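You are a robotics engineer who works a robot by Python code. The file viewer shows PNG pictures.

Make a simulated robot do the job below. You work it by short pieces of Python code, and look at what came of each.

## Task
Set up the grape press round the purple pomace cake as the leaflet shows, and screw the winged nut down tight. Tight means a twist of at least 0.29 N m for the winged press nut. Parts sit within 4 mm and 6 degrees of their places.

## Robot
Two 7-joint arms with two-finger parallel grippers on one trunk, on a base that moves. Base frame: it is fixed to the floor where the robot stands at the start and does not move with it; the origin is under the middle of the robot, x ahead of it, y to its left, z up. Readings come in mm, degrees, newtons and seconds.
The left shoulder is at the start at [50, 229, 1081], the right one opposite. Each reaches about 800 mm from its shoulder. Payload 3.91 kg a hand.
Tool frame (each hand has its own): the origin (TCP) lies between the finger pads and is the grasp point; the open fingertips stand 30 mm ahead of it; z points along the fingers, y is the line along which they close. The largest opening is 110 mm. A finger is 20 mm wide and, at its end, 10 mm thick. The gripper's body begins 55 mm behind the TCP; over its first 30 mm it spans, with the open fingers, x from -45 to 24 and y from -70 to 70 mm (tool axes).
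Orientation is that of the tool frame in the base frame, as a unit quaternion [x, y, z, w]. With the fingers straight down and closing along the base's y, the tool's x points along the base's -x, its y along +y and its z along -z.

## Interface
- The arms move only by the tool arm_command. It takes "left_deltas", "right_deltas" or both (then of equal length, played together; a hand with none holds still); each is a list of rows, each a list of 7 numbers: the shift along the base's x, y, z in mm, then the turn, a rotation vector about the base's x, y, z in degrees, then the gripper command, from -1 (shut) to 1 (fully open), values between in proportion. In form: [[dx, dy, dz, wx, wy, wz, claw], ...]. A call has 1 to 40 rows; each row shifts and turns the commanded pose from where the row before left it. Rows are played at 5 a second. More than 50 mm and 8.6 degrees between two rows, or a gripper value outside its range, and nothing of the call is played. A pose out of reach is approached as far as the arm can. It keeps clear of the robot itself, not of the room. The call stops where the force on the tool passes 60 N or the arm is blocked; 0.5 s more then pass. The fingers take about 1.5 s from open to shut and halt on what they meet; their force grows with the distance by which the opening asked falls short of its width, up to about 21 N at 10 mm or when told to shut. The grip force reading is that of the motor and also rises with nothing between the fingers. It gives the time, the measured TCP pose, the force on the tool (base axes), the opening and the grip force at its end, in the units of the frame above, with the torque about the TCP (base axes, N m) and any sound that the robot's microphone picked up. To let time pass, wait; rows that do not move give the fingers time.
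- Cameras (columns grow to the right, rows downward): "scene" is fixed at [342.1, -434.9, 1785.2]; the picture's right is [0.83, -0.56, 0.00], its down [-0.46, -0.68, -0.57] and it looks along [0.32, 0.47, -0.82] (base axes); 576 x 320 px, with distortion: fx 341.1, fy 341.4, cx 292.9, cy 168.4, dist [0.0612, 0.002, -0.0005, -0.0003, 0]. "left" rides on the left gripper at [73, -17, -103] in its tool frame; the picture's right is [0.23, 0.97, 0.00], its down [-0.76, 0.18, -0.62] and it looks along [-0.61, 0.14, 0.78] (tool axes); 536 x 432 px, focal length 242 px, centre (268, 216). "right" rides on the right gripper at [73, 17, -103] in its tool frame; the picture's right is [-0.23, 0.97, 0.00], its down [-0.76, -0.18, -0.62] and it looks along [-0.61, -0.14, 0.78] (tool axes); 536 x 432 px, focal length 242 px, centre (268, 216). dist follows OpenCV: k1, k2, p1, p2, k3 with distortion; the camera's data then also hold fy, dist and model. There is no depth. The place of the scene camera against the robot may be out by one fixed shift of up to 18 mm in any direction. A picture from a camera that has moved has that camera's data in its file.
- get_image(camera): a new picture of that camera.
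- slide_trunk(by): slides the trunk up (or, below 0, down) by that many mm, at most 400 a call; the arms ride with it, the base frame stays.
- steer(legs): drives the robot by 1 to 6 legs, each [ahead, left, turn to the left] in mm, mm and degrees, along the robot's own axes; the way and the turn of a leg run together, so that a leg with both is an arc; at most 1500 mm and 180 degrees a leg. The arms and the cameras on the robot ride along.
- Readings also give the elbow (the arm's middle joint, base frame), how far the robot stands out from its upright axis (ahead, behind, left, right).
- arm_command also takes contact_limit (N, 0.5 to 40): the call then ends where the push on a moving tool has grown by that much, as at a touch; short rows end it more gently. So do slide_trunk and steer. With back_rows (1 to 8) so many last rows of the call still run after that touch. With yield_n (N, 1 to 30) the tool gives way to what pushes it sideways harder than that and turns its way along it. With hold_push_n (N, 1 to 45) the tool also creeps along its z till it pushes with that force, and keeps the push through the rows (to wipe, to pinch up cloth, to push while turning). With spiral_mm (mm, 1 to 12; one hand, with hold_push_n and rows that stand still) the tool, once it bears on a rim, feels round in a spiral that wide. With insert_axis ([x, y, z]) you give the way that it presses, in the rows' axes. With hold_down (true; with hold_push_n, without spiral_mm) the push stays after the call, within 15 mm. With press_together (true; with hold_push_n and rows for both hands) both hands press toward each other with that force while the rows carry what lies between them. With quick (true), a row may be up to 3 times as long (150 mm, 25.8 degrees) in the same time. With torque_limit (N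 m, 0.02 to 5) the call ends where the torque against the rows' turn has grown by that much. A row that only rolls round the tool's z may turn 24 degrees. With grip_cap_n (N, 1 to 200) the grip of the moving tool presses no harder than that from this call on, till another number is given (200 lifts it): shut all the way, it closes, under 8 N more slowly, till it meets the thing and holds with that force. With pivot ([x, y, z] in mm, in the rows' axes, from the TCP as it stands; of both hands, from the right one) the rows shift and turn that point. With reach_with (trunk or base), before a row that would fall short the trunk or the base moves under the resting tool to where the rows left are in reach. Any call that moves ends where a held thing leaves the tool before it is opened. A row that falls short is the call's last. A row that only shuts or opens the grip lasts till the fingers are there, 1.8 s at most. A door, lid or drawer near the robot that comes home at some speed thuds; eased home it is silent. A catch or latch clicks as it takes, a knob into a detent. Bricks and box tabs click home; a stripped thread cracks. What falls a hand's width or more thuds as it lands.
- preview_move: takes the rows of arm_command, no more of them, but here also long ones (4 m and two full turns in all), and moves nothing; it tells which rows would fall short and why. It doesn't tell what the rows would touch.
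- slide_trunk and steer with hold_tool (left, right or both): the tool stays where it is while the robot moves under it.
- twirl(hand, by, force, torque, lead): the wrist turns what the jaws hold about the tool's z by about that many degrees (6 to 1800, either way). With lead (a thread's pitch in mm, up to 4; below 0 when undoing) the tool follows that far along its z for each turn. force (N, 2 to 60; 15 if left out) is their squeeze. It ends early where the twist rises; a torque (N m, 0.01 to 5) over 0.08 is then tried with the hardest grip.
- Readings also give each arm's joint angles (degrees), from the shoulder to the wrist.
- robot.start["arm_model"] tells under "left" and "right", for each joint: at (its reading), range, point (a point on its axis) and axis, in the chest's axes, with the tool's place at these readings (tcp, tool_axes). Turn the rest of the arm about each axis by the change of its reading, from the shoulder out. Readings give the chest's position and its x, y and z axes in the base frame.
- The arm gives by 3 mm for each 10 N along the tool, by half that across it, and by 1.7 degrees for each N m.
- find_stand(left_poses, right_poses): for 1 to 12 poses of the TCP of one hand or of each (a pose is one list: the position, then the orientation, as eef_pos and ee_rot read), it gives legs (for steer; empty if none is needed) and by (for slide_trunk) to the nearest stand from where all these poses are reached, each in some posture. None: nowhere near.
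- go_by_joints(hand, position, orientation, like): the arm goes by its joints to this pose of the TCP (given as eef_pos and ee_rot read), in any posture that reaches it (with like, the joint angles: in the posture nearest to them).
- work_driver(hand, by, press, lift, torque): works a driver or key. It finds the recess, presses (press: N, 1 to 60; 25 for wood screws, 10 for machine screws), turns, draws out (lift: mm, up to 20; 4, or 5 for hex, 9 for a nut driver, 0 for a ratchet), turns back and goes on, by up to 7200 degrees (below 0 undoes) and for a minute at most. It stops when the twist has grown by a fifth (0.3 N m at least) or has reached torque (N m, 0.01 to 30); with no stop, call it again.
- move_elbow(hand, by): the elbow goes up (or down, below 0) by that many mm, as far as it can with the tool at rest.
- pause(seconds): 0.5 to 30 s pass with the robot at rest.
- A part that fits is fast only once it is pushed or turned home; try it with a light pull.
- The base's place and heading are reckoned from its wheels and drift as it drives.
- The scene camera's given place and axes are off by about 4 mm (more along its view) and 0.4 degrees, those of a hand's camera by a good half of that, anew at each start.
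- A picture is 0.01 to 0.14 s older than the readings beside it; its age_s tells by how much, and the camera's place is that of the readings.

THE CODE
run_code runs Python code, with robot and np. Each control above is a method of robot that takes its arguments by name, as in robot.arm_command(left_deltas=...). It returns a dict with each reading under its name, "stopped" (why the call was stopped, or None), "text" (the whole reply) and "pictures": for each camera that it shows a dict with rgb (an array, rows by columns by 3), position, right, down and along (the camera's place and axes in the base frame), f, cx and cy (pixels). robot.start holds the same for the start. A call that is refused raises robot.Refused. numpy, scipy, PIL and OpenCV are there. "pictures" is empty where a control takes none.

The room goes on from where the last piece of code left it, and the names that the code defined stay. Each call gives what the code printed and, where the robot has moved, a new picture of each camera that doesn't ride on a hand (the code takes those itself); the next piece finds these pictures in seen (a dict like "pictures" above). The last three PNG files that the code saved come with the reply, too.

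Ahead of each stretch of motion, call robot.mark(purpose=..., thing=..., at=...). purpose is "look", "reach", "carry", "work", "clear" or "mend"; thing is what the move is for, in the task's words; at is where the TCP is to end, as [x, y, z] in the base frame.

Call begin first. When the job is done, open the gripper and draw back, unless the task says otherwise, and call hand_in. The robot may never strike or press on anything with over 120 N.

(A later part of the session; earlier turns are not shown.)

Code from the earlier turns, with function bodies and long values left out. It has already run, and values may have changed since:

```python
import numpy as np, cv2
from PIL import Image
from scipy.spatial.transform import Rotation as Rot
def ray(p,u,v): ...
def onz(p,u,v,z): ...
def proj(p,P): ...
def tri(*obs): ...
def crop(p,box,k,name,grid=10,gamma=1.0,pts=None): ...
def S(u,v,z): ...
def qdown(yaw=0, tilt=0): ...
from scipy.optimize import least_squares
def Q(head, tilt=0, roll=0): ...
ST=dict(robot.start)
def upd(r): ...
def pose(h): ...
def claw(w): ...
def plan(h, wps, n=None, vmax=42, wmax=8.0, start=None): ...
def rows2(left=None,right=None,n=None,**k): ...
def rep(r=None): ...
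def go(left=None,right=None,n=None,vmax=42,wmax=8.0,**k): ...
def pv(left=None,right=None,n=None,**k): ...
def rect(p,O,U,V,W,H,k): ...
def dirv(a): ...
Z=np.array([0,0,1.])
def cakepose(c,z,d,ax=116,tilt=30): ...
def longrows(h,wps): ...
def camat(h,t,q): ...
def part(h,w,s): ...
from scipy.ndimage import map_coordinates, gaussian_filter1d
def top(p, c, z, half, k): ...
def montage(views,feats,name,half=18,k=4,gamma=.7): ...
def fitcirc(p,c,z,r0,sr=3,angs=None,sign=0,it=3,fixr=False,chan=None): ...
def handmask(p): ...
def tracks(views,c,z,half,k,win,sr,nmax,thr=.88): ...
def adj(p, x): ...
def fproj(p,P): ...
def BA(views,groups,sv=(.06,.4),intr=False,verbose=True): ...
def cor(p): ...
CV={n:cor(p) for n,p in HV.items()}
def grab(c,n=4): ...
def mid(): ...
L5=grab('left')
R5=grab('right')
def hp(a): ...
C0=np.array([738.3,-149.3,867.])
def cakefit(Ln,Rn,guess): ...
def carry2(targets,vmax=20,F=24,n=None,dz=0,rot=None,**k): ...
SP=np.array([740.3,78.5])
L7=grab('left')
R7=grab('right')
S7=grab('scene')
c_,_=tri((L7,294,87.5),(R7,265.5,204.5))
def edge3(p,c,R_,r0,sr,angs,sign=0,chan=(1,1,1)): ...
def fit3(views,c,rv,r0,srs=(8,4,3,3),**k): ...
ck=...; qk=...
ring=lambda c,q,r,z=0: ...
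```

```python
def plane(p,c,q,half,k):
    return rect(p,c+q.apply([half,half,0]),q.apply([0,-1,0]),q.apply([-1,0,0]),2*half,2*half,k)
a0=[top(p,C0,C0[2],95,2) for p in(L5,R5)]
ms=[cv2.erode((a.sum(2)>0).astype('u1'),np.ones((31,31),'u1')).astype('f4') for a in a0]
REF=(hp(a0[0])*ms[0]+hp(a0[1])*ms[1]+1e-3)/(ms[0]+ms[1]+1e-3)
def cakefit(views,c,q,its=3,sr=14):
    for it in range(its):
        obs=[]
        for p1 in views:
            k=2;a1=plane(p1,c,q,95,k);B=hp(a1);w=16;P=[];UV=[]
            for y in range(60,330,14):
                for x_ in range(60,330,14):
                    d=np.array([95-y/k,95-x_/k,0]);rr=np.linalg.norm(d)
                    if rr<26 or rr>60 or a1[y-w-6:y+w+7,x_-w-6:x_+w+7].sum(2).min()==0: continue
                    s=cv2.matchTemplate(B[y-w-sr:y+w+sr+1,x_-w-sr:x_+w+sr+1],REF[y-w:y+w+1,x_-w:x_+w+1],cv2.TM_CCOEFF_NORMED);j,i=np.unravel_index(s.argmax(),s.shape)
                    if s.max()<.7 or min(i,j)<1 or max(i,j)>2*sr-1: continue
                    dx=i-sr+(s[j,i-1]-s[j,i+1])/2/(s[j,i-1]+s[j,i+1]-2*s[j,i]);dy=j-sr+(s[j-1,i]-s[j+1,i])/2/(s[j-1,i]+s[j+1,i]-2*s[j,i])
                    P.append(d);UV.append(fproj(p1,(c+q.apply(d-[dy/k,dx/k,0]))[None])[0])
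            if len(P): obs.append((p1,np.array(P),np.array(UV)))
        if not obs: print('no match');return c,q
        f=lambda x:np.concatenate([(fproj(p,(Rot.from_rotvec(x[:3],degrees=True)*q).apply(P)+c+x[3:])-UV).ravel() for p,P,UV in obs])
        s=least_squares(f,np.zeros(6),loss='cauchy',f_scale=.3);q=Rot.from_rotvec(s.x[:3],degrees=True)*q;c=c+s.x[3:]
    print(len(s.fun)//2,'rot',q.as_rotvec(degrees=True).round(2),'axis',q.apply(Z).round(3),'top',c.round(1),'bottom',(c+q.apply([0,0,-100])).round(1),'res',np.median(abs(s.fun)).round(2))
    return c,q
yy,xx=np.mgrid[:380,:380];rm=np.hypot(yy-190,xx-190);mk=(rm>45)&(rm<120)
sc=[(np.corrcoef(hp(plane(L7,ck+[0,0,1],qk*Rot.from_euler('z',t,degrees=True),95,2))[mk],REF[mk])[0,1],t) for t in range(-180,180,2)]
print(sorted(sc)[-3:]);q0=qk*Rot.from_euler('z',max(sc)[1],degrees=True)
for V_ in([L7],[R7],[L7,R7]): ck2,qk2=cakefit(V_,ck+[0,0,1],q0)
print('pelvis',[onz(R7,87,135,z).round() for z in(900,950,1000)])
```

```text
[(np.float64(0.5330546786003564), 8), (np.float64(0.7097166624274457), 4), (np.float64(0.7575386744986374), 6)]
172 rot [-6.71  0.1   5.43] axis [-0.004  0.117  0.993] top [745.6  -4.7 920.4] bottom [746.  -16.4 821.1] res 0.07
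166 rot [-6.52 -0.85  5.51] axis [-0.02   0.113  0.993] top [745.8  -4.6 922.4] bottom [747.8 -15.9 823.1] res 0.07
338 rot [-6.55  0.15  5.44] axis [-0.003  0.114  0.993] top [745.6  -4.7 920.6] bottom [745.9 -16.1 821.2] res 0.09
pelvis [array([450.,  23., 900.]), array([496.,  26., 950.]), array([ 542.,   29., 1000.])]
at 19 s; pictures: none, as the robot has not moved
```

```python
Rt=Rot.from_rotvec([-6.55,-.15,0],degrees=True);M0=ck2+qk2.apply([0,0,-44]);AX=95
def cp2(m,R_,dl,dr,tilt=57):
    return (m+R_.apply(dl*dirv(AX)+8*Z),R_*Q(AX-180,tilt),1.0),(m+R_.apply(-dr*dirv(AX)+8*Z),R_*Q(AX,tilt),1.0)
l,r_=cp2(M0+150*Z,Rt,95,90)
l2,r2=cp2(M0+150*Z,Rt,75,75)
l3,r3=cp2(M0+165*Z,Rot.identity(),75,75)
l4,r4=cp2(np.array([741.3,79.4,M0[2]+165]),Rot.identity(),75,75)
print(robot.preview_move(left_deltas=longrows('left',[l,l2,l3,l4]),right_deltas=longrows('right',[r_,r2,r3,r4]))['text'])
robot.mark(purpose='mend',thing='purple pomace cake',at=[float(v) for v in r_[0]-150*Z])
go(left=[l],right=[r_],vmax=25,wmax=6)
L8=grab('left');R8=grab('right');print(l[0],L8['tcp'],r_[0],R8['tcp'])
Image.fromarray(np.vstack([L8['rgb'][:280],R8['rgb'][:280]])).resize((1072,1120),Image.BICUBIC).save('a.png')
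```

```text
every row is in reach
stopped: None | t 21.3
left [ 736.1   85.5 1024.1] z [ 0.079 -0.893 -0.443] x [ 0.047 -0.44   0.897] F [0.5, 0.0, 0.3] T [-0.01, 0.03, -0.03] w 110.0 0.0 
   J [70.0, 46.9, -88.1, 108.3, -54.5, 33.6, -60.9] elb [537.4, 487.4, 1156.0]
right [ 750.9  -96.8 1044.4] z [-0.067  0.768 -0.637] x [-0.05   0.635  0.771] F [0.4, 0.0, -0.3] T [0.0, 0.01, -0.02] w 110.1 0.1 
   J [79.5, 68.4, -90.0, 113.7, -54.5, 49.9, -61.1] elb [565.7, -469.3, 1208.5]
base [328.6, 15.6, 6.8] chest [328.1, 17.4, 1231.8]
>> left joints allow a turn about the tool's z of: [120.0, -310.0]
>> right joints allow a turn about the tool's z of: [260.0, -110.0]
[ 737.45737898   85.17607888 1023.97373683] [ 737.00767239   84.50191999 1024.41035889] [ 753.55358757  -97.91457332 1045.03852138] [ 751.68207165  -97.14559098 1045.22930902]
at 21 s; pictures: scene, a.png
```

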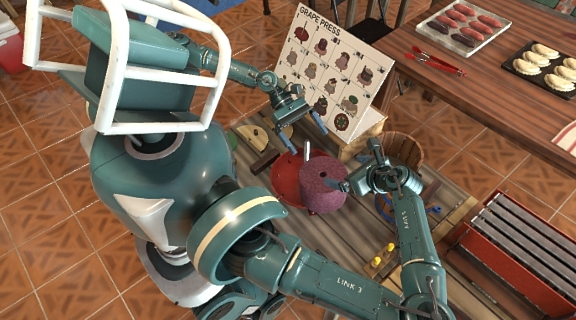

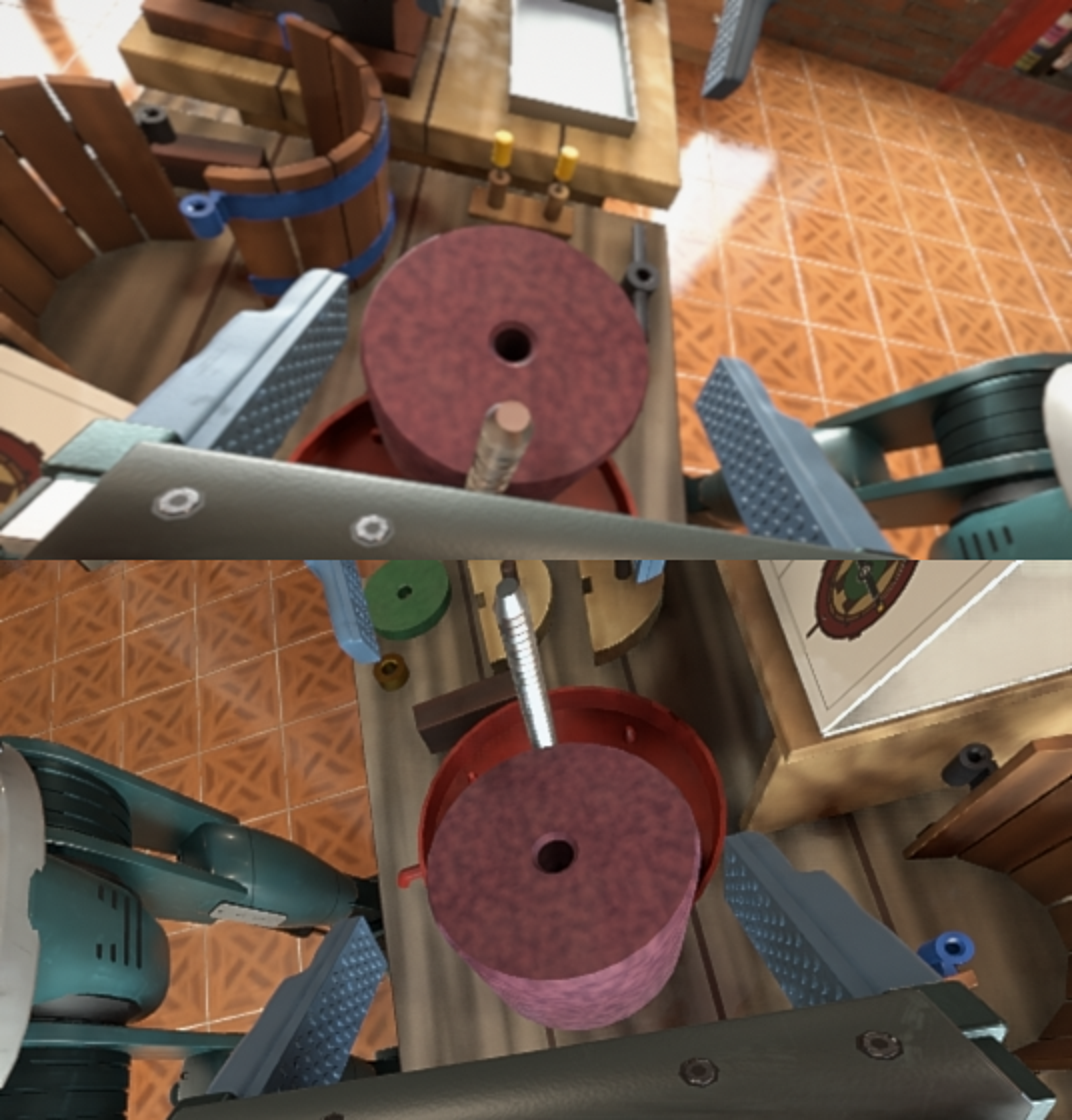

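```python
cakefit([L8,R8],ck2,qk2)
print(tri((L8,256.5,207.5),(R8,253.5,13)))
r=upd(robot.slide_trunk(by=-150));rep(r)
L9=grab('left');R9=grab('right')
ck3,qk3=cakefit([L9,R9],ck2,qk2)
M0=ck3+qk3.apply([0,0,-44])
l2,r2=cp2(M0,Rt,84,84)
print(l2[0]-pose('left')[0],r2[0]-pose('right')[0])
Image.fromarray(np.vstack([L9['rgb'][:280],R9['rgb'][:280]])).resize((1072,1120),Image.BICUBIC).save('a.png')
```

```text
326 rot [-6.16  0.03  5.43] axis [-0.004  0.107  0.994] top [744.7  -3.4 924.4] bottom [745.1 -14.1 825. ] res 0.19
(array([ 740.4,   79.6, 1004.5]), [0.7, 0.7])
stopped: None | t 23.7
left [735.5  84.3 873.8] z [ 0.076 -0.892 -0.446] x [ 0.048 -0.443  0.895] F [-0.1, 0.4, 0.3] T [-0.02, 0.03, -0.01] w 110.0 0.1 
   J [70.9, 47.0, -89.0, 108.6, -53.9, 33.1, -61.1] elb [537.8, 489.8, 1006.9]
right [752.1 -97.7 894.3] z [-0.068  0.766 -0.639] x [-0.051  0.637  0.769] F [0.5, -0.4, 0.3] T [-0.01, 0.02, 0.02] w 110.1 0.1 
   J [81.2, 68.3, -92.0, 113.6, -53.8, 49.5, -61.4] elb [567.5, -466.9, 1060.8]
base [328.6, 15.6, 6.8] chest [329.4, 18.9, 1080.7]
109 rot [-5.81  0.04  5.61] axis [-0.004  0.101  0.995] top [744.5  -3.7 922.5] bottom [744.9 -13.8 823. ] res 0.22
[ 1.37570255 -8.3919388   2.6161683 ] [2.80007630e-03 7.50195542e+00 1.70526995e+00]
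at 24 s; pictures: scene, a.png
```

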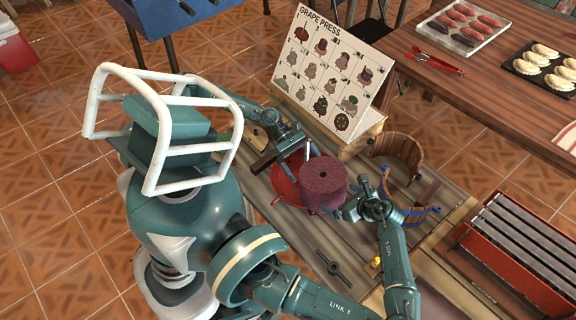

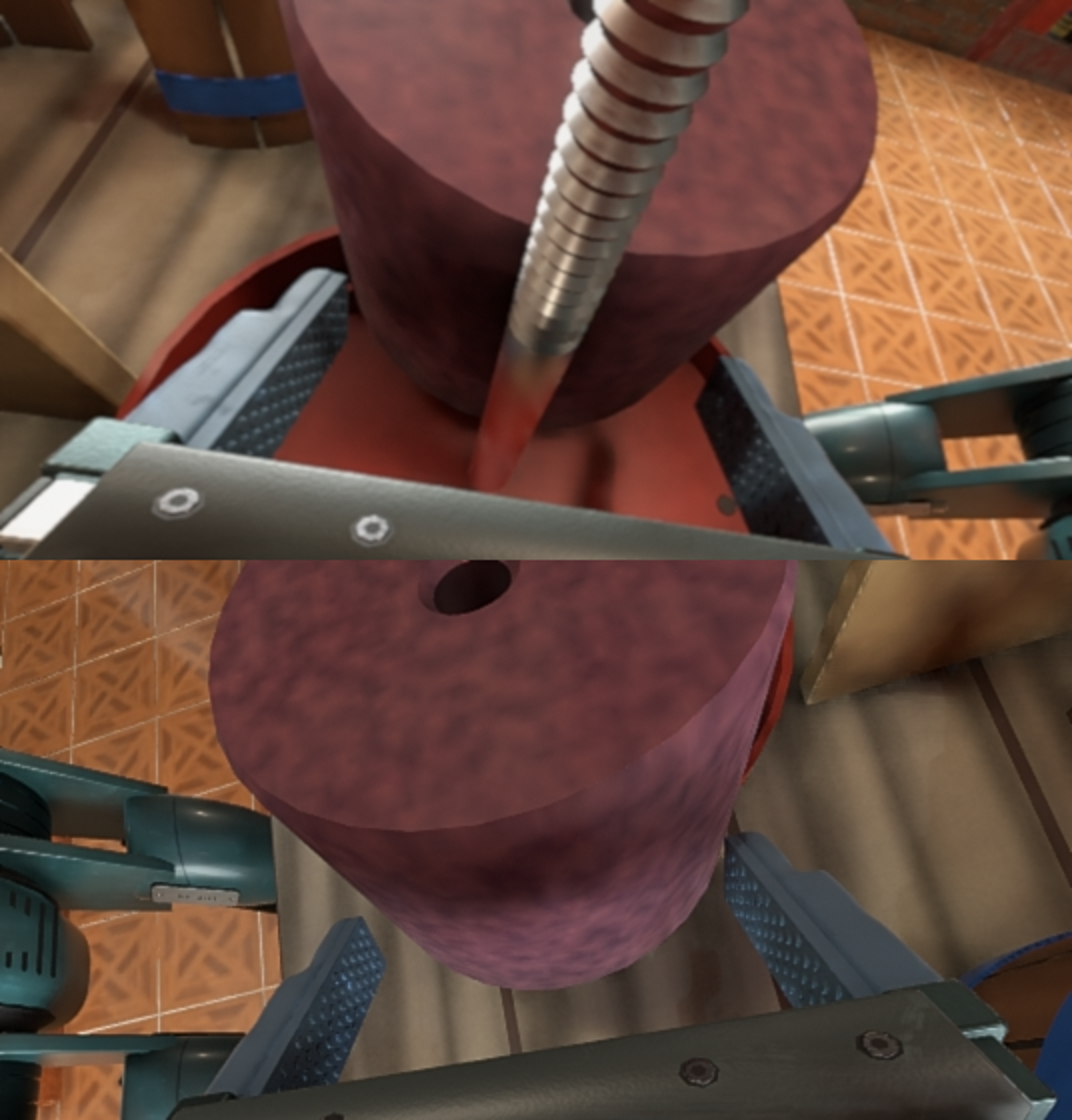

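```python
M0=M0+[0.3,-.4,-1]
l2,r2=cp2(M0,Rt,78,78)
go(left=[l2],right=[r2],n=5)
zr=[[0,0,0,0,0,0,1]]*6
r=upd(robot.arm_command(left_deltas=zr,right_deltas=zr,hold_push_n=38,press_together=True,pivot=[float(v) for v in mid()-pose('right')[0]]));rep(r)
L10=grab('left');R10=grab('right')
ck4,qk4=cakefit([L10,R10],ck3,qk3);print(mid(),np.linalg.norm(pose('left')[0]-pose('right')[0]))
Image.fromarray(np.vstack([L10['rgb'][:280],R10['rgb'][:280]])).resize((1072,1120),Image.BICUBIC).save('a.png')
```

```text
stopped: None | t 24.9
left [737.   74.8 876.6] z [ 0.068 -0.89  -0.451] x [ 0.046 -0.449  0.892] F [-2.4, 9.7, 0.4] T [0.05, 0.02, -0.22] w 110.0 0.5 
   J [71.7, 45.2, -89.6, 107.9, -54.8, 32.9, -59.5] elb [547.6, 482.8, 1008.2]
right [752.1 -88.5 895.9] z [-0.073  0.767 -0.638] x [-0.045  0.636  0.77 ] F [-2.0, -13.4, 2.5] T [-0.04, 0.0, 0.11] w 110.1 0.2 
   J [81.2, 66.9, -91.9, 113.5, -54.4, 49.0, -60.0] elb [572.6, -460.8, 1058.6]
base [328.6, 15.5, 6.8] chest [329.0, 18.6, 1080.7]
>> left joints allow a turn about the tool's z of: [120.0, -310.0]
>> right joints allow a turn about the tool's z of: [260.0, -120.0]
stopped: None | t 26.3
left [737.9  73.9 876.4] z [ 0.068 -0.883 -0.464] x [ 0.046 -0.462  0.886] F [-8.9, 36.2, -1.8] T [0.23, -0.04, -0.44] w 110.1 0.5 
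   J [72.6, 44.9, -90.1, 107.8, -55.7, 33.3, -58.3] elb [548.4, 480.3, 1012.8]
right [752.4 -89.1 895.4] z [-0.076  0.757 -0.649] x [-0.047  0.648  0.76 ] F [-1.0, -37.7, 5.3] T [-0.31, 0.01, 0.42] w 110.2 0.1 
   J [81.6, 66.5, -91.9, 113.3, -55.3, 49.6, -59.0] elb [576.2, -460.0, 1057.6]
base [328.6, 15.6, 6.8] chest [328.1, 18.7, 1080.8]
>> left joints allow a turn about the tool's z of: [120.0, -310.0]
>> right joints allow a turn about the tool's z of: [260.0, -120.0]
117 rot [-6.22 -0.09  5.48] axis [-0.007  0.108  0.994] top [745.2  -3.8 922.6] bottom [745.9 -14.6 823.1] res 0.2
[745.635  -7.555 885.48 ] 165.05547491676853
at 26 s; pictures: scene, a.png
```

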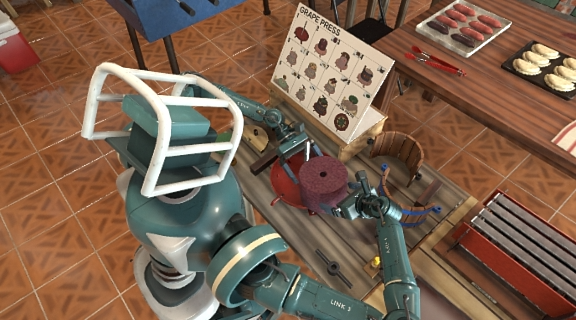

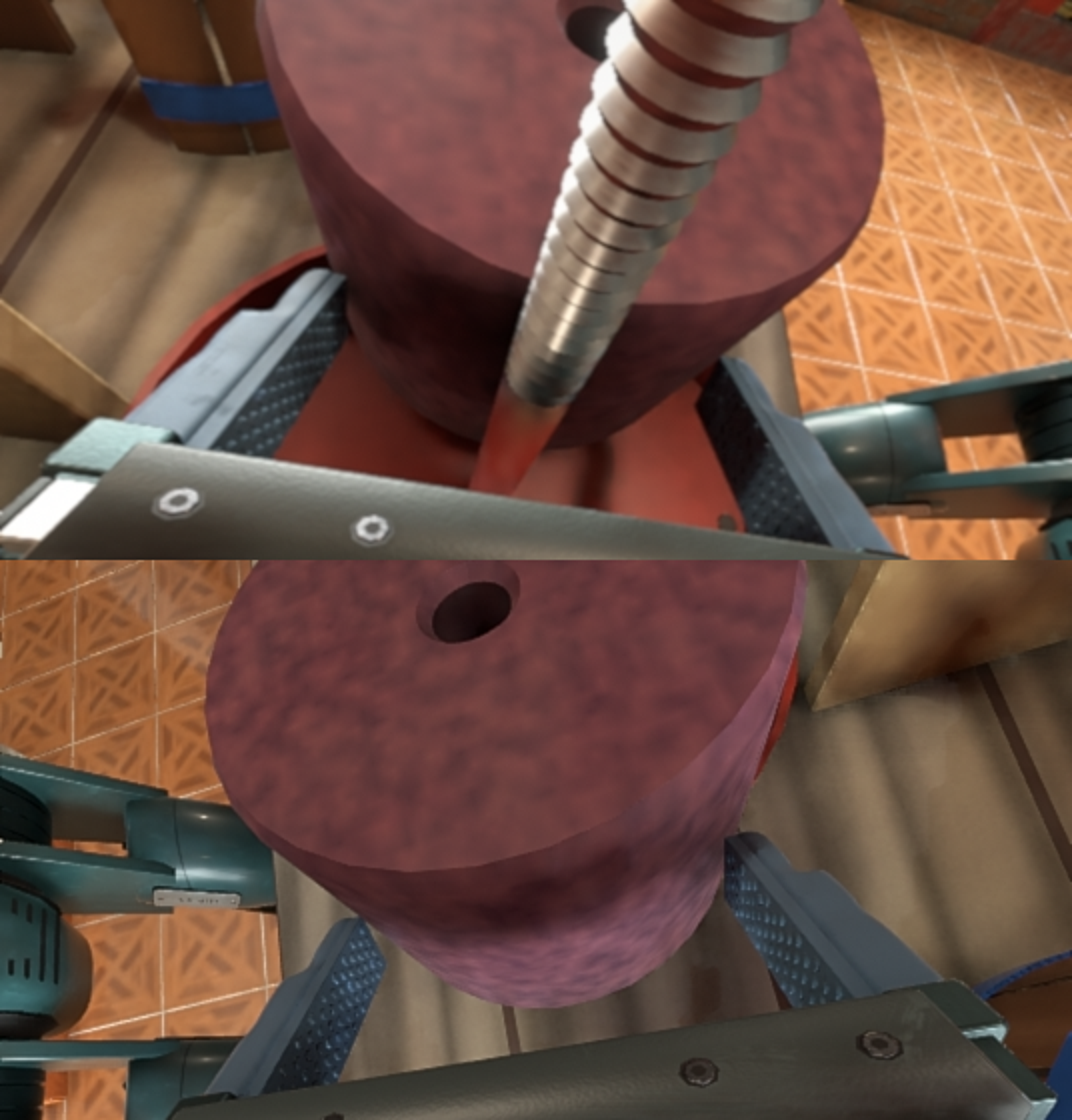

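```python
def carry2(targets,vmax=20,F=38,n=None,rot=None,**k):
    m=mid();rows=plan('right',[(t,None,None) for t in targets[:-1]]+[(targets[-1],None if rot is None else Rot.from_rotvec(rot,degrees=True),None)],n,vmax=vmax,start=(m,Rot.identity()))
    r=upd(robot.arm_command(left_deltas=rows,right_deltas=rows,hold_push_n=F,press_together=True,pivot=[float(v) for v in m-pose('right')[0]],**k));rep(r)
    print('mid',mid().round(1),'gap',np.linalg.norm(pose('left')[0]-pose('right')[0]).round(1));return r
robot.mark(purpose='carry',thing='purple pomace cake',at=[748,-3,868])
carry2([mid()+[0,0,19]],n=9,rot=[6.2,.3,0])
L11=grab('left');R11=grab('right')
ck5,qk5=cakefit([L11,R11],mid()+[0,0,37],Rot.from_euler('z',5.5,degrees=True));print(ck5-mid())
Image.fromarray(np.vstack([L11['rgb'][:280],R11['rgb'][:280]])).resize((1072,1120),Image.BICUBIC).save('a.png')
```

```text
stopped: None | t 28.6
left [739.9  75.4 897.4] z [ 0.059 -0.819 -0.571] x [ 0.061 -0.568  0.821] F [-3.1, 38.1, -10.9] T [0.64, 0.19, -0.46] w 110.1 0.0 
   J [82.7, 43.7, -95.2, 109.7, -61.0, 35.8, -46.2] elb [563.5, 479.4, 1050.3]
right [754.4 -88.9 898.9] z [-0.075  0.816 -0.574] x [-0.046  0.572  0.819] F [4.2, -37.8, -7.4] T [-0.53, -0.19, 0.4] w 110.2 0.1 
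   J [77.9, 67.9, -89.2, 112.7, -49.3, 47.9, -65.6] elb [570.4, -464.9, 1051.7]
base [328.6, 15.6, 6.8] chest [331.2, 19.0, 1081.2]
>> left joints allow a turn about the tool's z of: [130.0, -300.0]
>> right joints allow a turn about the tool's z of: [270.0, -110.0]
mid [747.2  -6.8 898.2] gap 164.9
109 rot [-0.46  0.19  5.38] axis [0.003 0.008 1.   ] top [748.   -6.9 934.1] bottom [747.7  -7.7 834.1] res 0.22
[ 0.41852987  0.17775127 35.95465971]
at 29 s; pictures: scene, a.png
```

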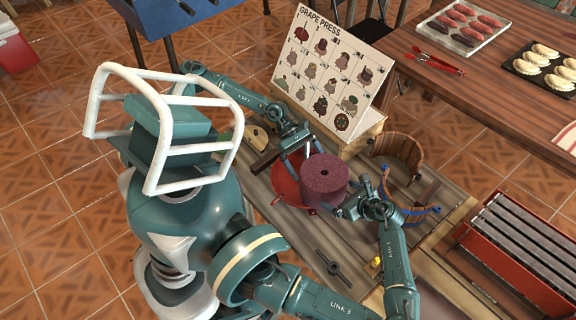

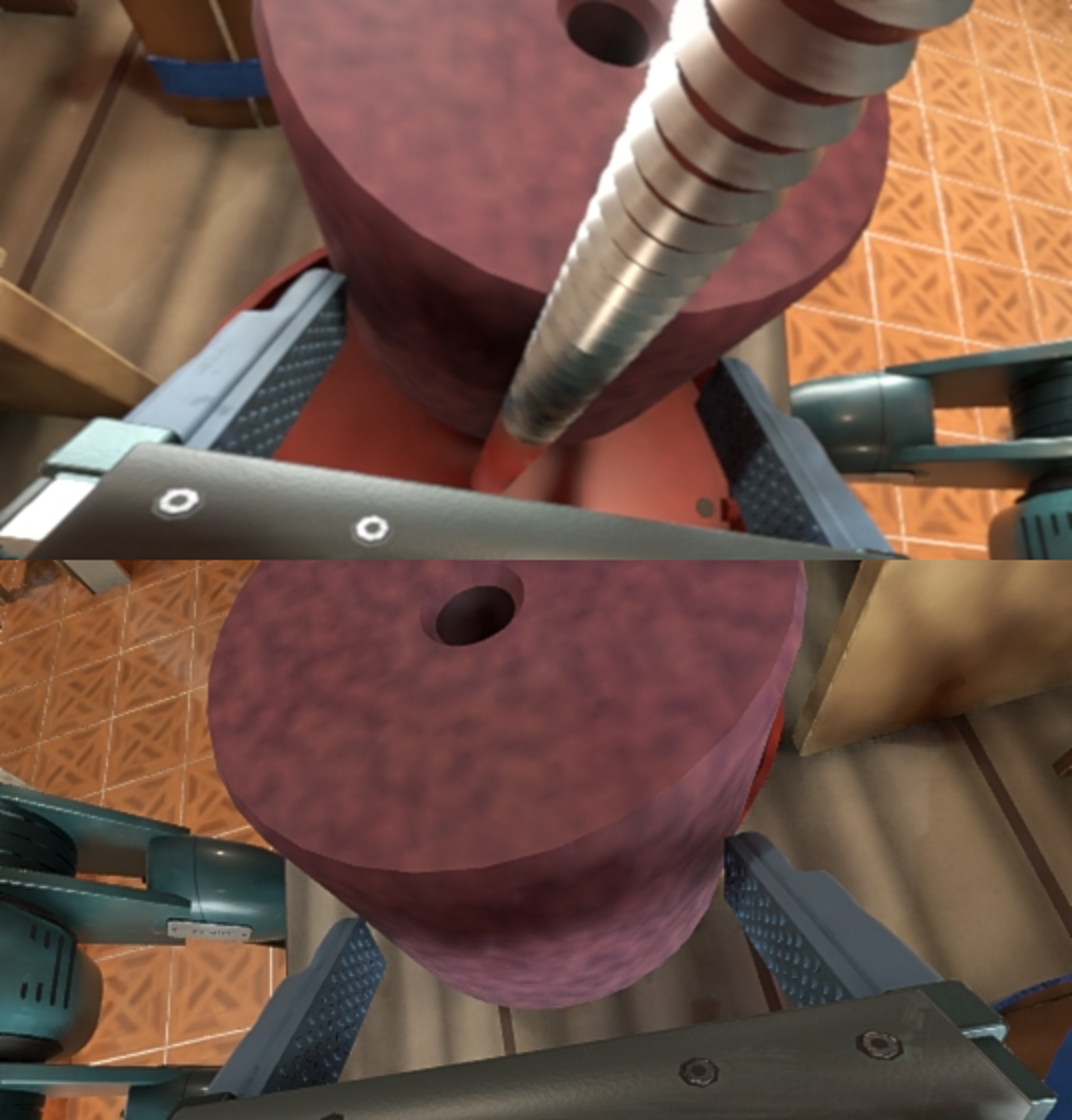

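```python
r=upd(robot.slide_trunk(by=186));rep(r)
L12=grab('left');R12=grab('right')
ck6,qk6=cakefit([L12,R12],mid()+[0,0,36],qk5);print(mid(),ck6-mid())
Image.fromarray(np.vstack([L12['rgb'][:280],R12['rgb'][:280]])).resize((1072,1120),Image.BICUBIC).save('a.png')
```

```text
stopped: None | t 31.7
left [ 739.9   75.  1081.2] z [ 0.061 -0.818 -0.572] x [ 0.061 -0.569  0.82 ] F [-4.4, 38.5, -9.8] T [0.61, 0.17, -0.47] w 110.1 0.3 
   J [82.8, 43.6, -95.4, 109.7, -61.0, 35.6, -46.2] elb [565.5, 477.4, 1234.7]
right [ 755.3  -87.9 1083.5] z [-0.074  0.815 -0.574] x [-0.044  0.572  0.819] F [3.6, -38.8, -7.9] T [-0.61, -0.18, 0.44] w 110.2 0.6 
   J [77.8, 67.8, -89.3, 112.5, -49.3, 47.9, -65.8] elb [569.4, -465.2, 1238.7]
base [328.6, 15.6, 6.8] chest [330.1, 18.5, 1266.6]
168 rot [0.51 0.55 6.12] axis [ 0.01  -0.008  1.   ] top [ 748.3   -6.5 1119.4] bottom [ 747.3   -5.6 1019.4] res 0.37
[ 747.615   -7.06  1082.54 ] [ 0.65872863  0.60814051 36.82738984]
at 32 s; pictures: scene, a.png
```

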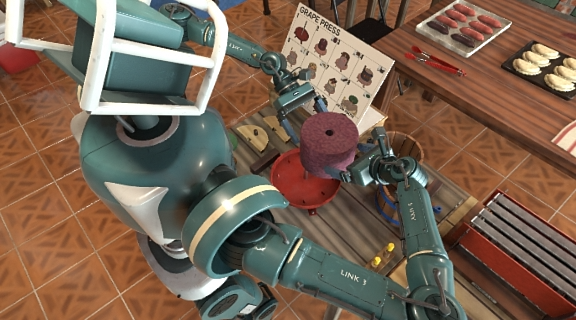

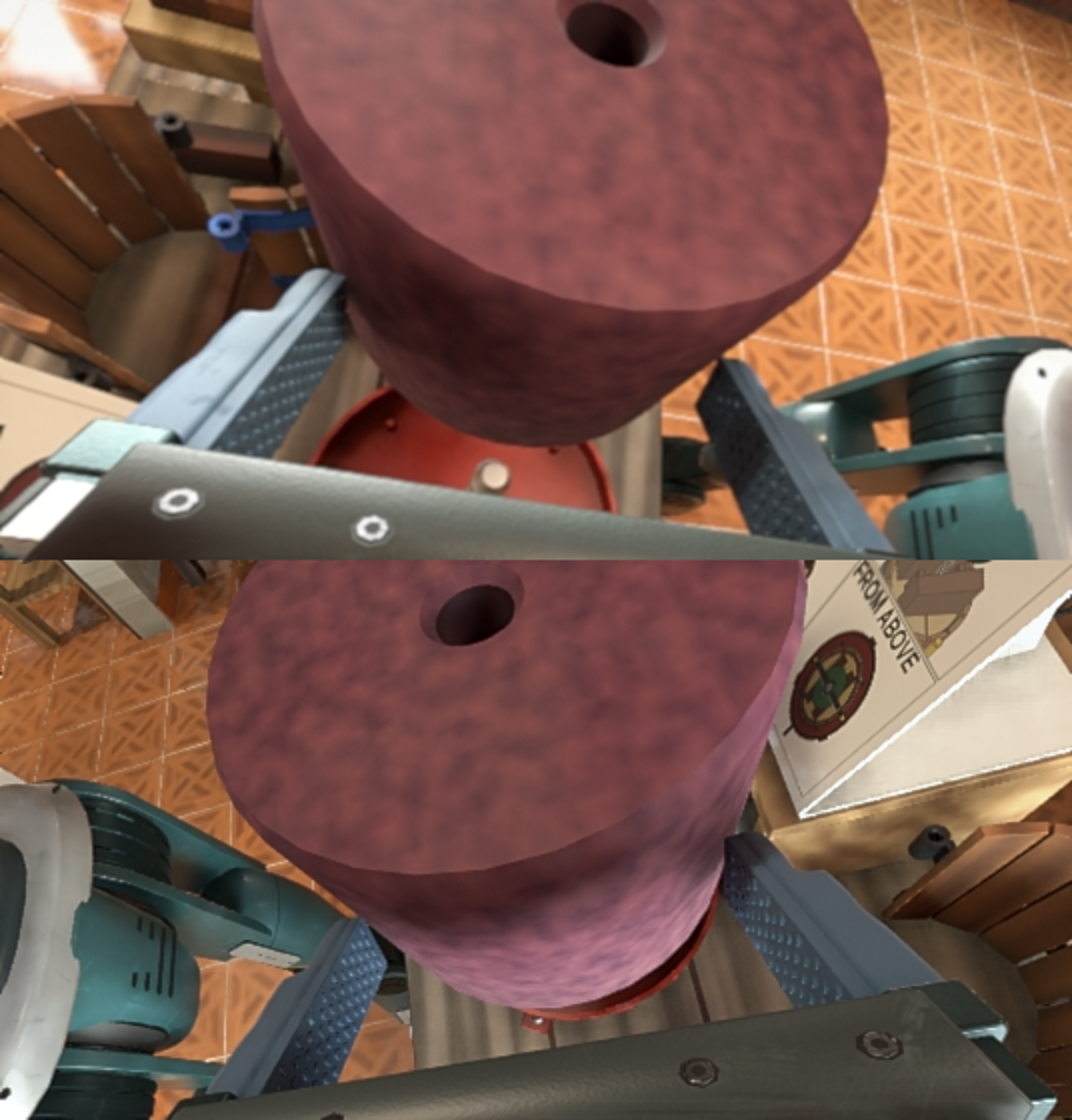

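```python
print(fitcirc(L12,(741,79.4),1003,5,2.5),fitcirc(L12,(747.5,-6.5),1021,75,3,angs=np.arange(50,140,3),fixr=True),fitcirc(R12,(747.5,-6.5),1021,75,3,angs=np.arange(230,320,3),fixr=True))
SP=np.array([741.0,79.4])
carry2([np.r_[SP,mid()[2]-3]-[.3,.3,0]],vmax=5.5)
L13=grab('left');R13=grab('right');S13=grab('scene')
ck7,qk7=cakefit([L13,R13],mid()+[0,0,36],qk6);print(mid(),ck7-mid())
print(fitcirc(L13,SP,ck7[2]-98,75,3,angs=np.arange(50,140,3),fixr=True),fitcirc(R13,SP,ck7[2]-98,75,3,angs=np.arange(230,320,3),fixr=True))
Image.fromarray(np.vstack([L13['rgb'][:280],R13['rgb'][:280]])).resize((1072,1120),Image.BICUBIC).save('a.png')
```

```text
(array([ 739.1 ,   79.04, 1003.  ]), 5.15, 0.05, 72) (array([ 746.39,   -4.4 , 1021.  ]), 75.0, 0.11, 30) (array([ 748.1 ,   -9.93, 1021.  ]), 75.0, 0.08, 30)
stopped: None | t 35.9
left [ 733.   160.4 1080.7] z [ 0.059 -0.821 -0.568] x [ 0.061 -0.565  0.823] F [-4.3, 39.5, -7.9] T [0.58, 0.27, -0.44] w 110.1 0.4 
   J [77.6, 56.9, -89.1, 109.9, -53.1, 45.4, -60.1] elb [503.5, 518.1, 1227.2]
right [ 747.8   -2.5 1079. ] z [-0.071  0.814 -0.577] x [-0.044  0.575  0.817] F [5.1, -39.0, -9.7] T [-0.58, -0.32, 0.31] w 110.2 0.1 
   J [80.4, 54.9, -92.9, 113.7, -59.9, 38.3, -50.2] elb [626.0, -420.3, 1231.9]
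base [328.6, 15.6, 6.8] chest [329.8, 18.7, 1266.7]
>> left joints allow a turn about the tool's z of: [120.0, -280.0]
>> right joints allow a turn about the tool's z of: [290.0, -130.0]
mid [ 740.4   79.  1079.8] gap 163.6
170 rot [2.08 0.68 5.72] axis [ 0.014 -0.036  0.999] top [ 742.1   77.3 1116.4] bottom [ 740.8   80.8 1016.5] res 0.31
[ 741.315   78.545 1079.875] [ 0.82757419 -1.2717912  36.54707841]
(array([ 739.76,   82.78, 1018.42]), 75.0, 0.15, 30) (array([ 741.32,   77.09, 1018.42]), 75.0, 0.17, 30)
at 36 s; pictures: scene, a.png
```

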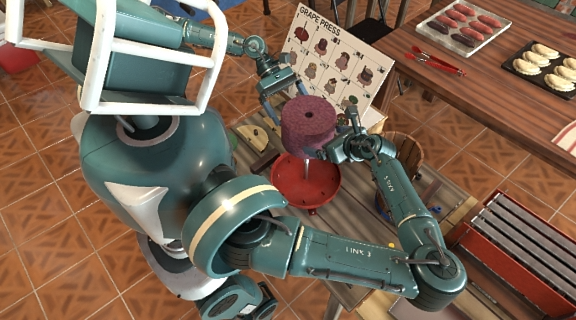

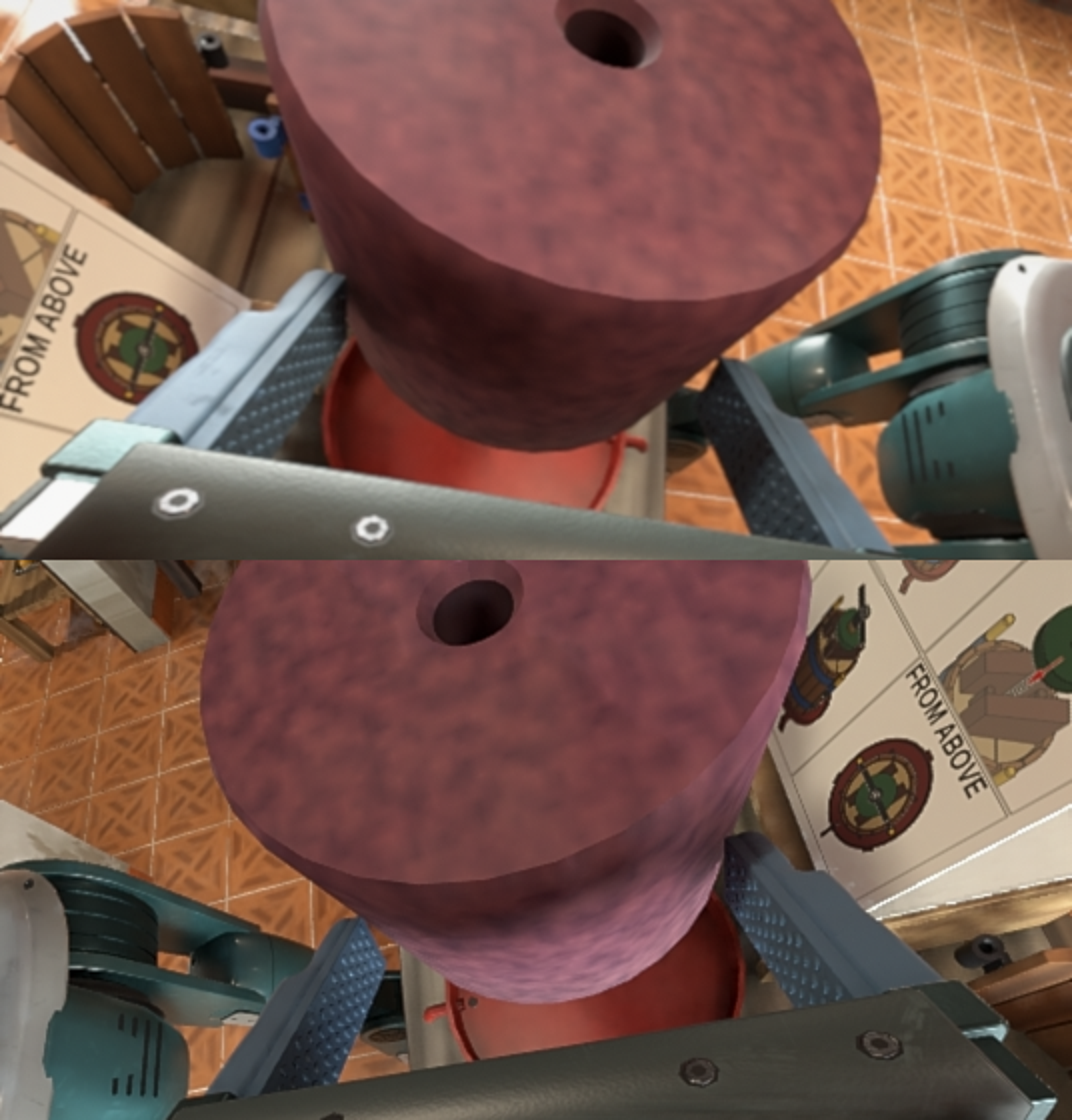

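```python
r=upd(robot.slide_trunk(by=-214,contact_limit=12));rep(r)
L14=grab('left');R14=grab('right')
ck8,qk8=cakefit([L14,R14],mid()+[0,0,36],qk7);print(mid(),ck8-mid())
Image.fromarray(np.vstack([L14['rgb'][:280],R14['rgb'][:280]])).resize((1072,1120),Image.BICUBIC).save('a.png')
```

```text
stopped: None | t 49.8
left [734.5 161.8 869.5] z [ 0.068 -0.827 -0.558] x [ 0.049 -0.556  0.83 ] F [-5.6, 39.8, -0.7] T [0.32, 0.06, -0.54] w 110.1 0.2 
   J [77.5, 57.2, -88.9, 110.0, -52.6, 45.1, -61.0] elb [504.8, 523.1, 1014.8]
right [748.6  -2.1 873.5] z [-0.07   0.824 -0.562] x [-0.051  0.56   0.827] F [3.0, -38.6, 2.2] T [-0.24, -0.31, 0.31] w 110.2 0.6 
   J [80.3, 55.1, -92.4, 113.9, -59.1, 37.8, -51.1] elb [621.5, -421.1, 1017.8]
base [328.6, 15.6, 6.8] chest [329.3, 18.5, 1053.2]
172 rot [-0.38  0.02  5.43] axis [-0.     0.007  1.   ] top [741.4  79.8 908.6] bottom [741.4  79.2 808.6] res 0.37
[741.395  79.655 871.725] [-1.92113715e-02  1.70299170e-01  3.68656076e+01]
at 50 s; pictures: scene, a.png
```

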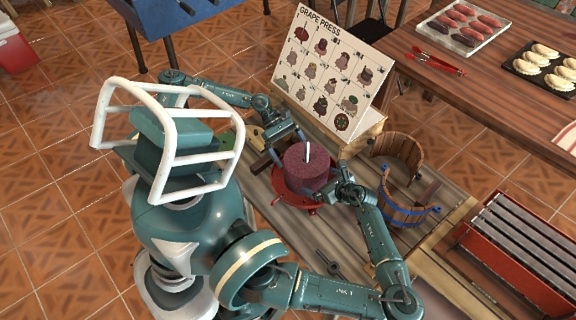

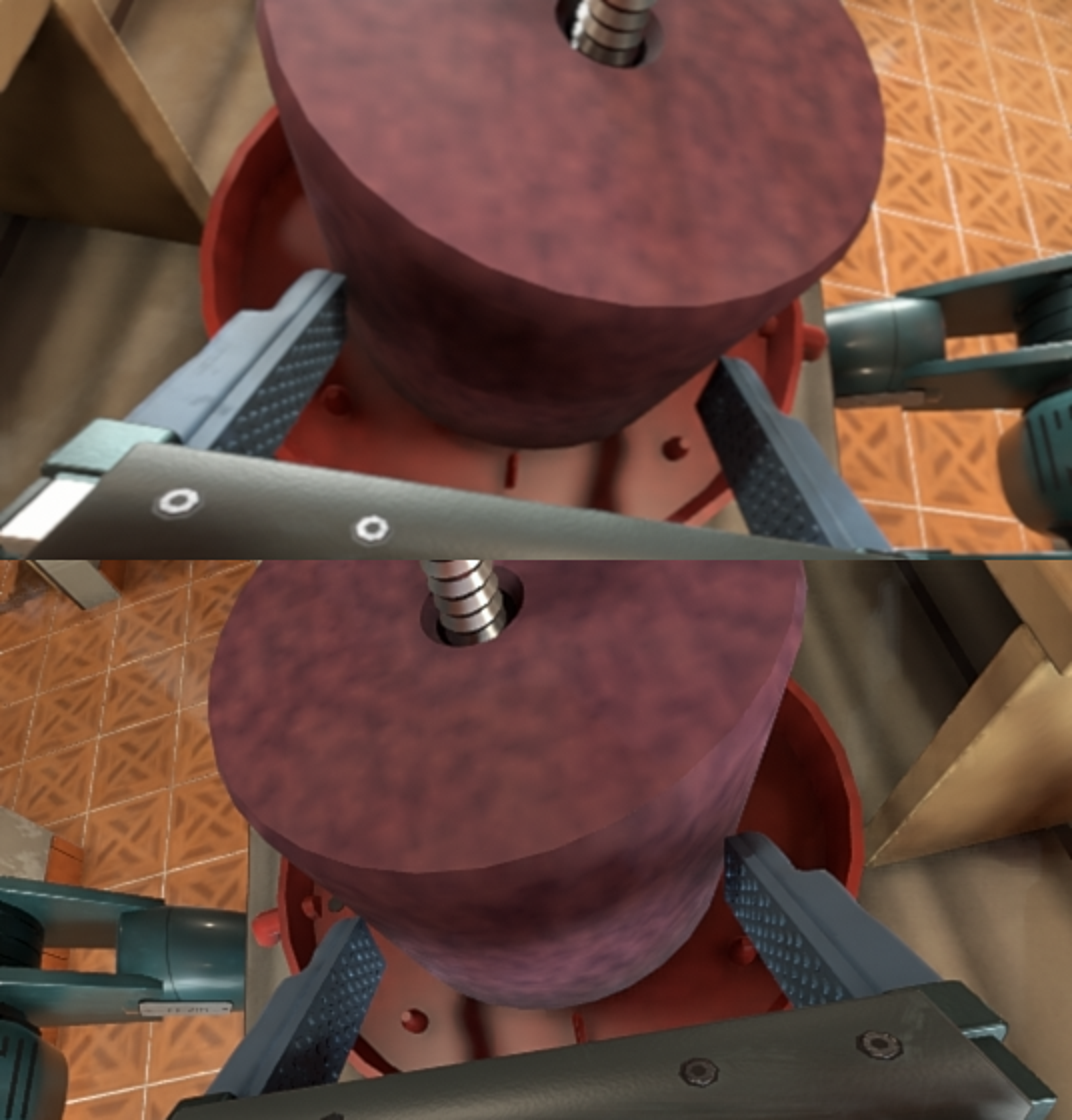

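```python
def plan_view(p,c,z,half,k,step=20,gamma=.7,pts=None,label=''):
    a=top(p,c,z,half,k);a=(255*(a/255.)**gamma).astype(np.uint8).copy()
    xs=range(int(np.ceil((c[0]-half)/step))*step,int(c[0]+half),step);ys=range(int(np.ceil((c[1]-half)/step))*step,int(c[1]+half),step)
    for X in xs:
        v=int(round((c[0]+half-X)*k));cv2.putText(a,str(X),(1,v+4),0,.35,(255,255,0),1)
        for Y in ys: cv2.circle(a,(int(round((c[1]+half-Y)*k)),v),1,(0,255,255),-1)
    for Y in ys: cv2.putText(a,str(Y),(int((c[1]+half-Y)*k)-12,10),0,.35,(255,255,0),1)
    if pts is not None:
        for P in pts:
            P=np.array(P,float);o=p['position'];P=o+(P-o)*(z-o[2])/(P[2]-o[2])
            cv2.circle(a,(int(round((c[1]+half-P[1])*k)),int(round((c[0]+half-P[0])*k))),1,(0,255,0),-1)
    cv2.putText(a,label,(30,a.shape[0]-8),0,.5,(255,255,255),1)
    return a
def sheet(ims,cols,name):
    while len(ims)%cols: ims.append(np.zeros_like(ims[0]))
    Image.fromarray(np.vstack([np.hstack(ims[i:i+cols]) for i in range(0,len(ims),cols)])).save(name)
print('blue eye L',tri((CV['R3'],483,83),(CV['L3'],57.5,33),(L8,98.5,102.5),(R8,477,191.5),(L12,112,112.5),(L13,132,64.5)))
print('black eye L',tri((CV['R2'],445,135.5),(R8,489,96.5),(R12,469,137),(R13,494.5,192)))
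print('black eye R',tri((CV['R3'],509.5,176.3),(L8,76,57),(L12,86,62),(L13,104,21)))
sheet([plan_view(p,(1010,-100),883,185,2,label=n) for n,p in(('R1',CV['R1']),('L8',L8),('L12',L12),('L13',L13))],2,'a.png')
sheet([plan_view(p,(1010,-100),883,185,2,label=n) for n,p in(('R2',CV['R2']),('R3',CV['R3']),('L3',CV['L3']),('R12',R12))],2,'b.png')
```

```text
blue eye L (array([950.1, -68.1, 879.6]), [2.0, 0.7, 0.3, 2.7, 1.0, 2.0])
black eye L (array([997.2,  52.5, 865. ]), [1.5, 0.6, 1.1, 0.9])
black eye R (array([1029.7, -152.2,  857.4]), [1.7, 1.2, 1.9, 0.5])
at 50 s; pictures: a.png, b.png
```

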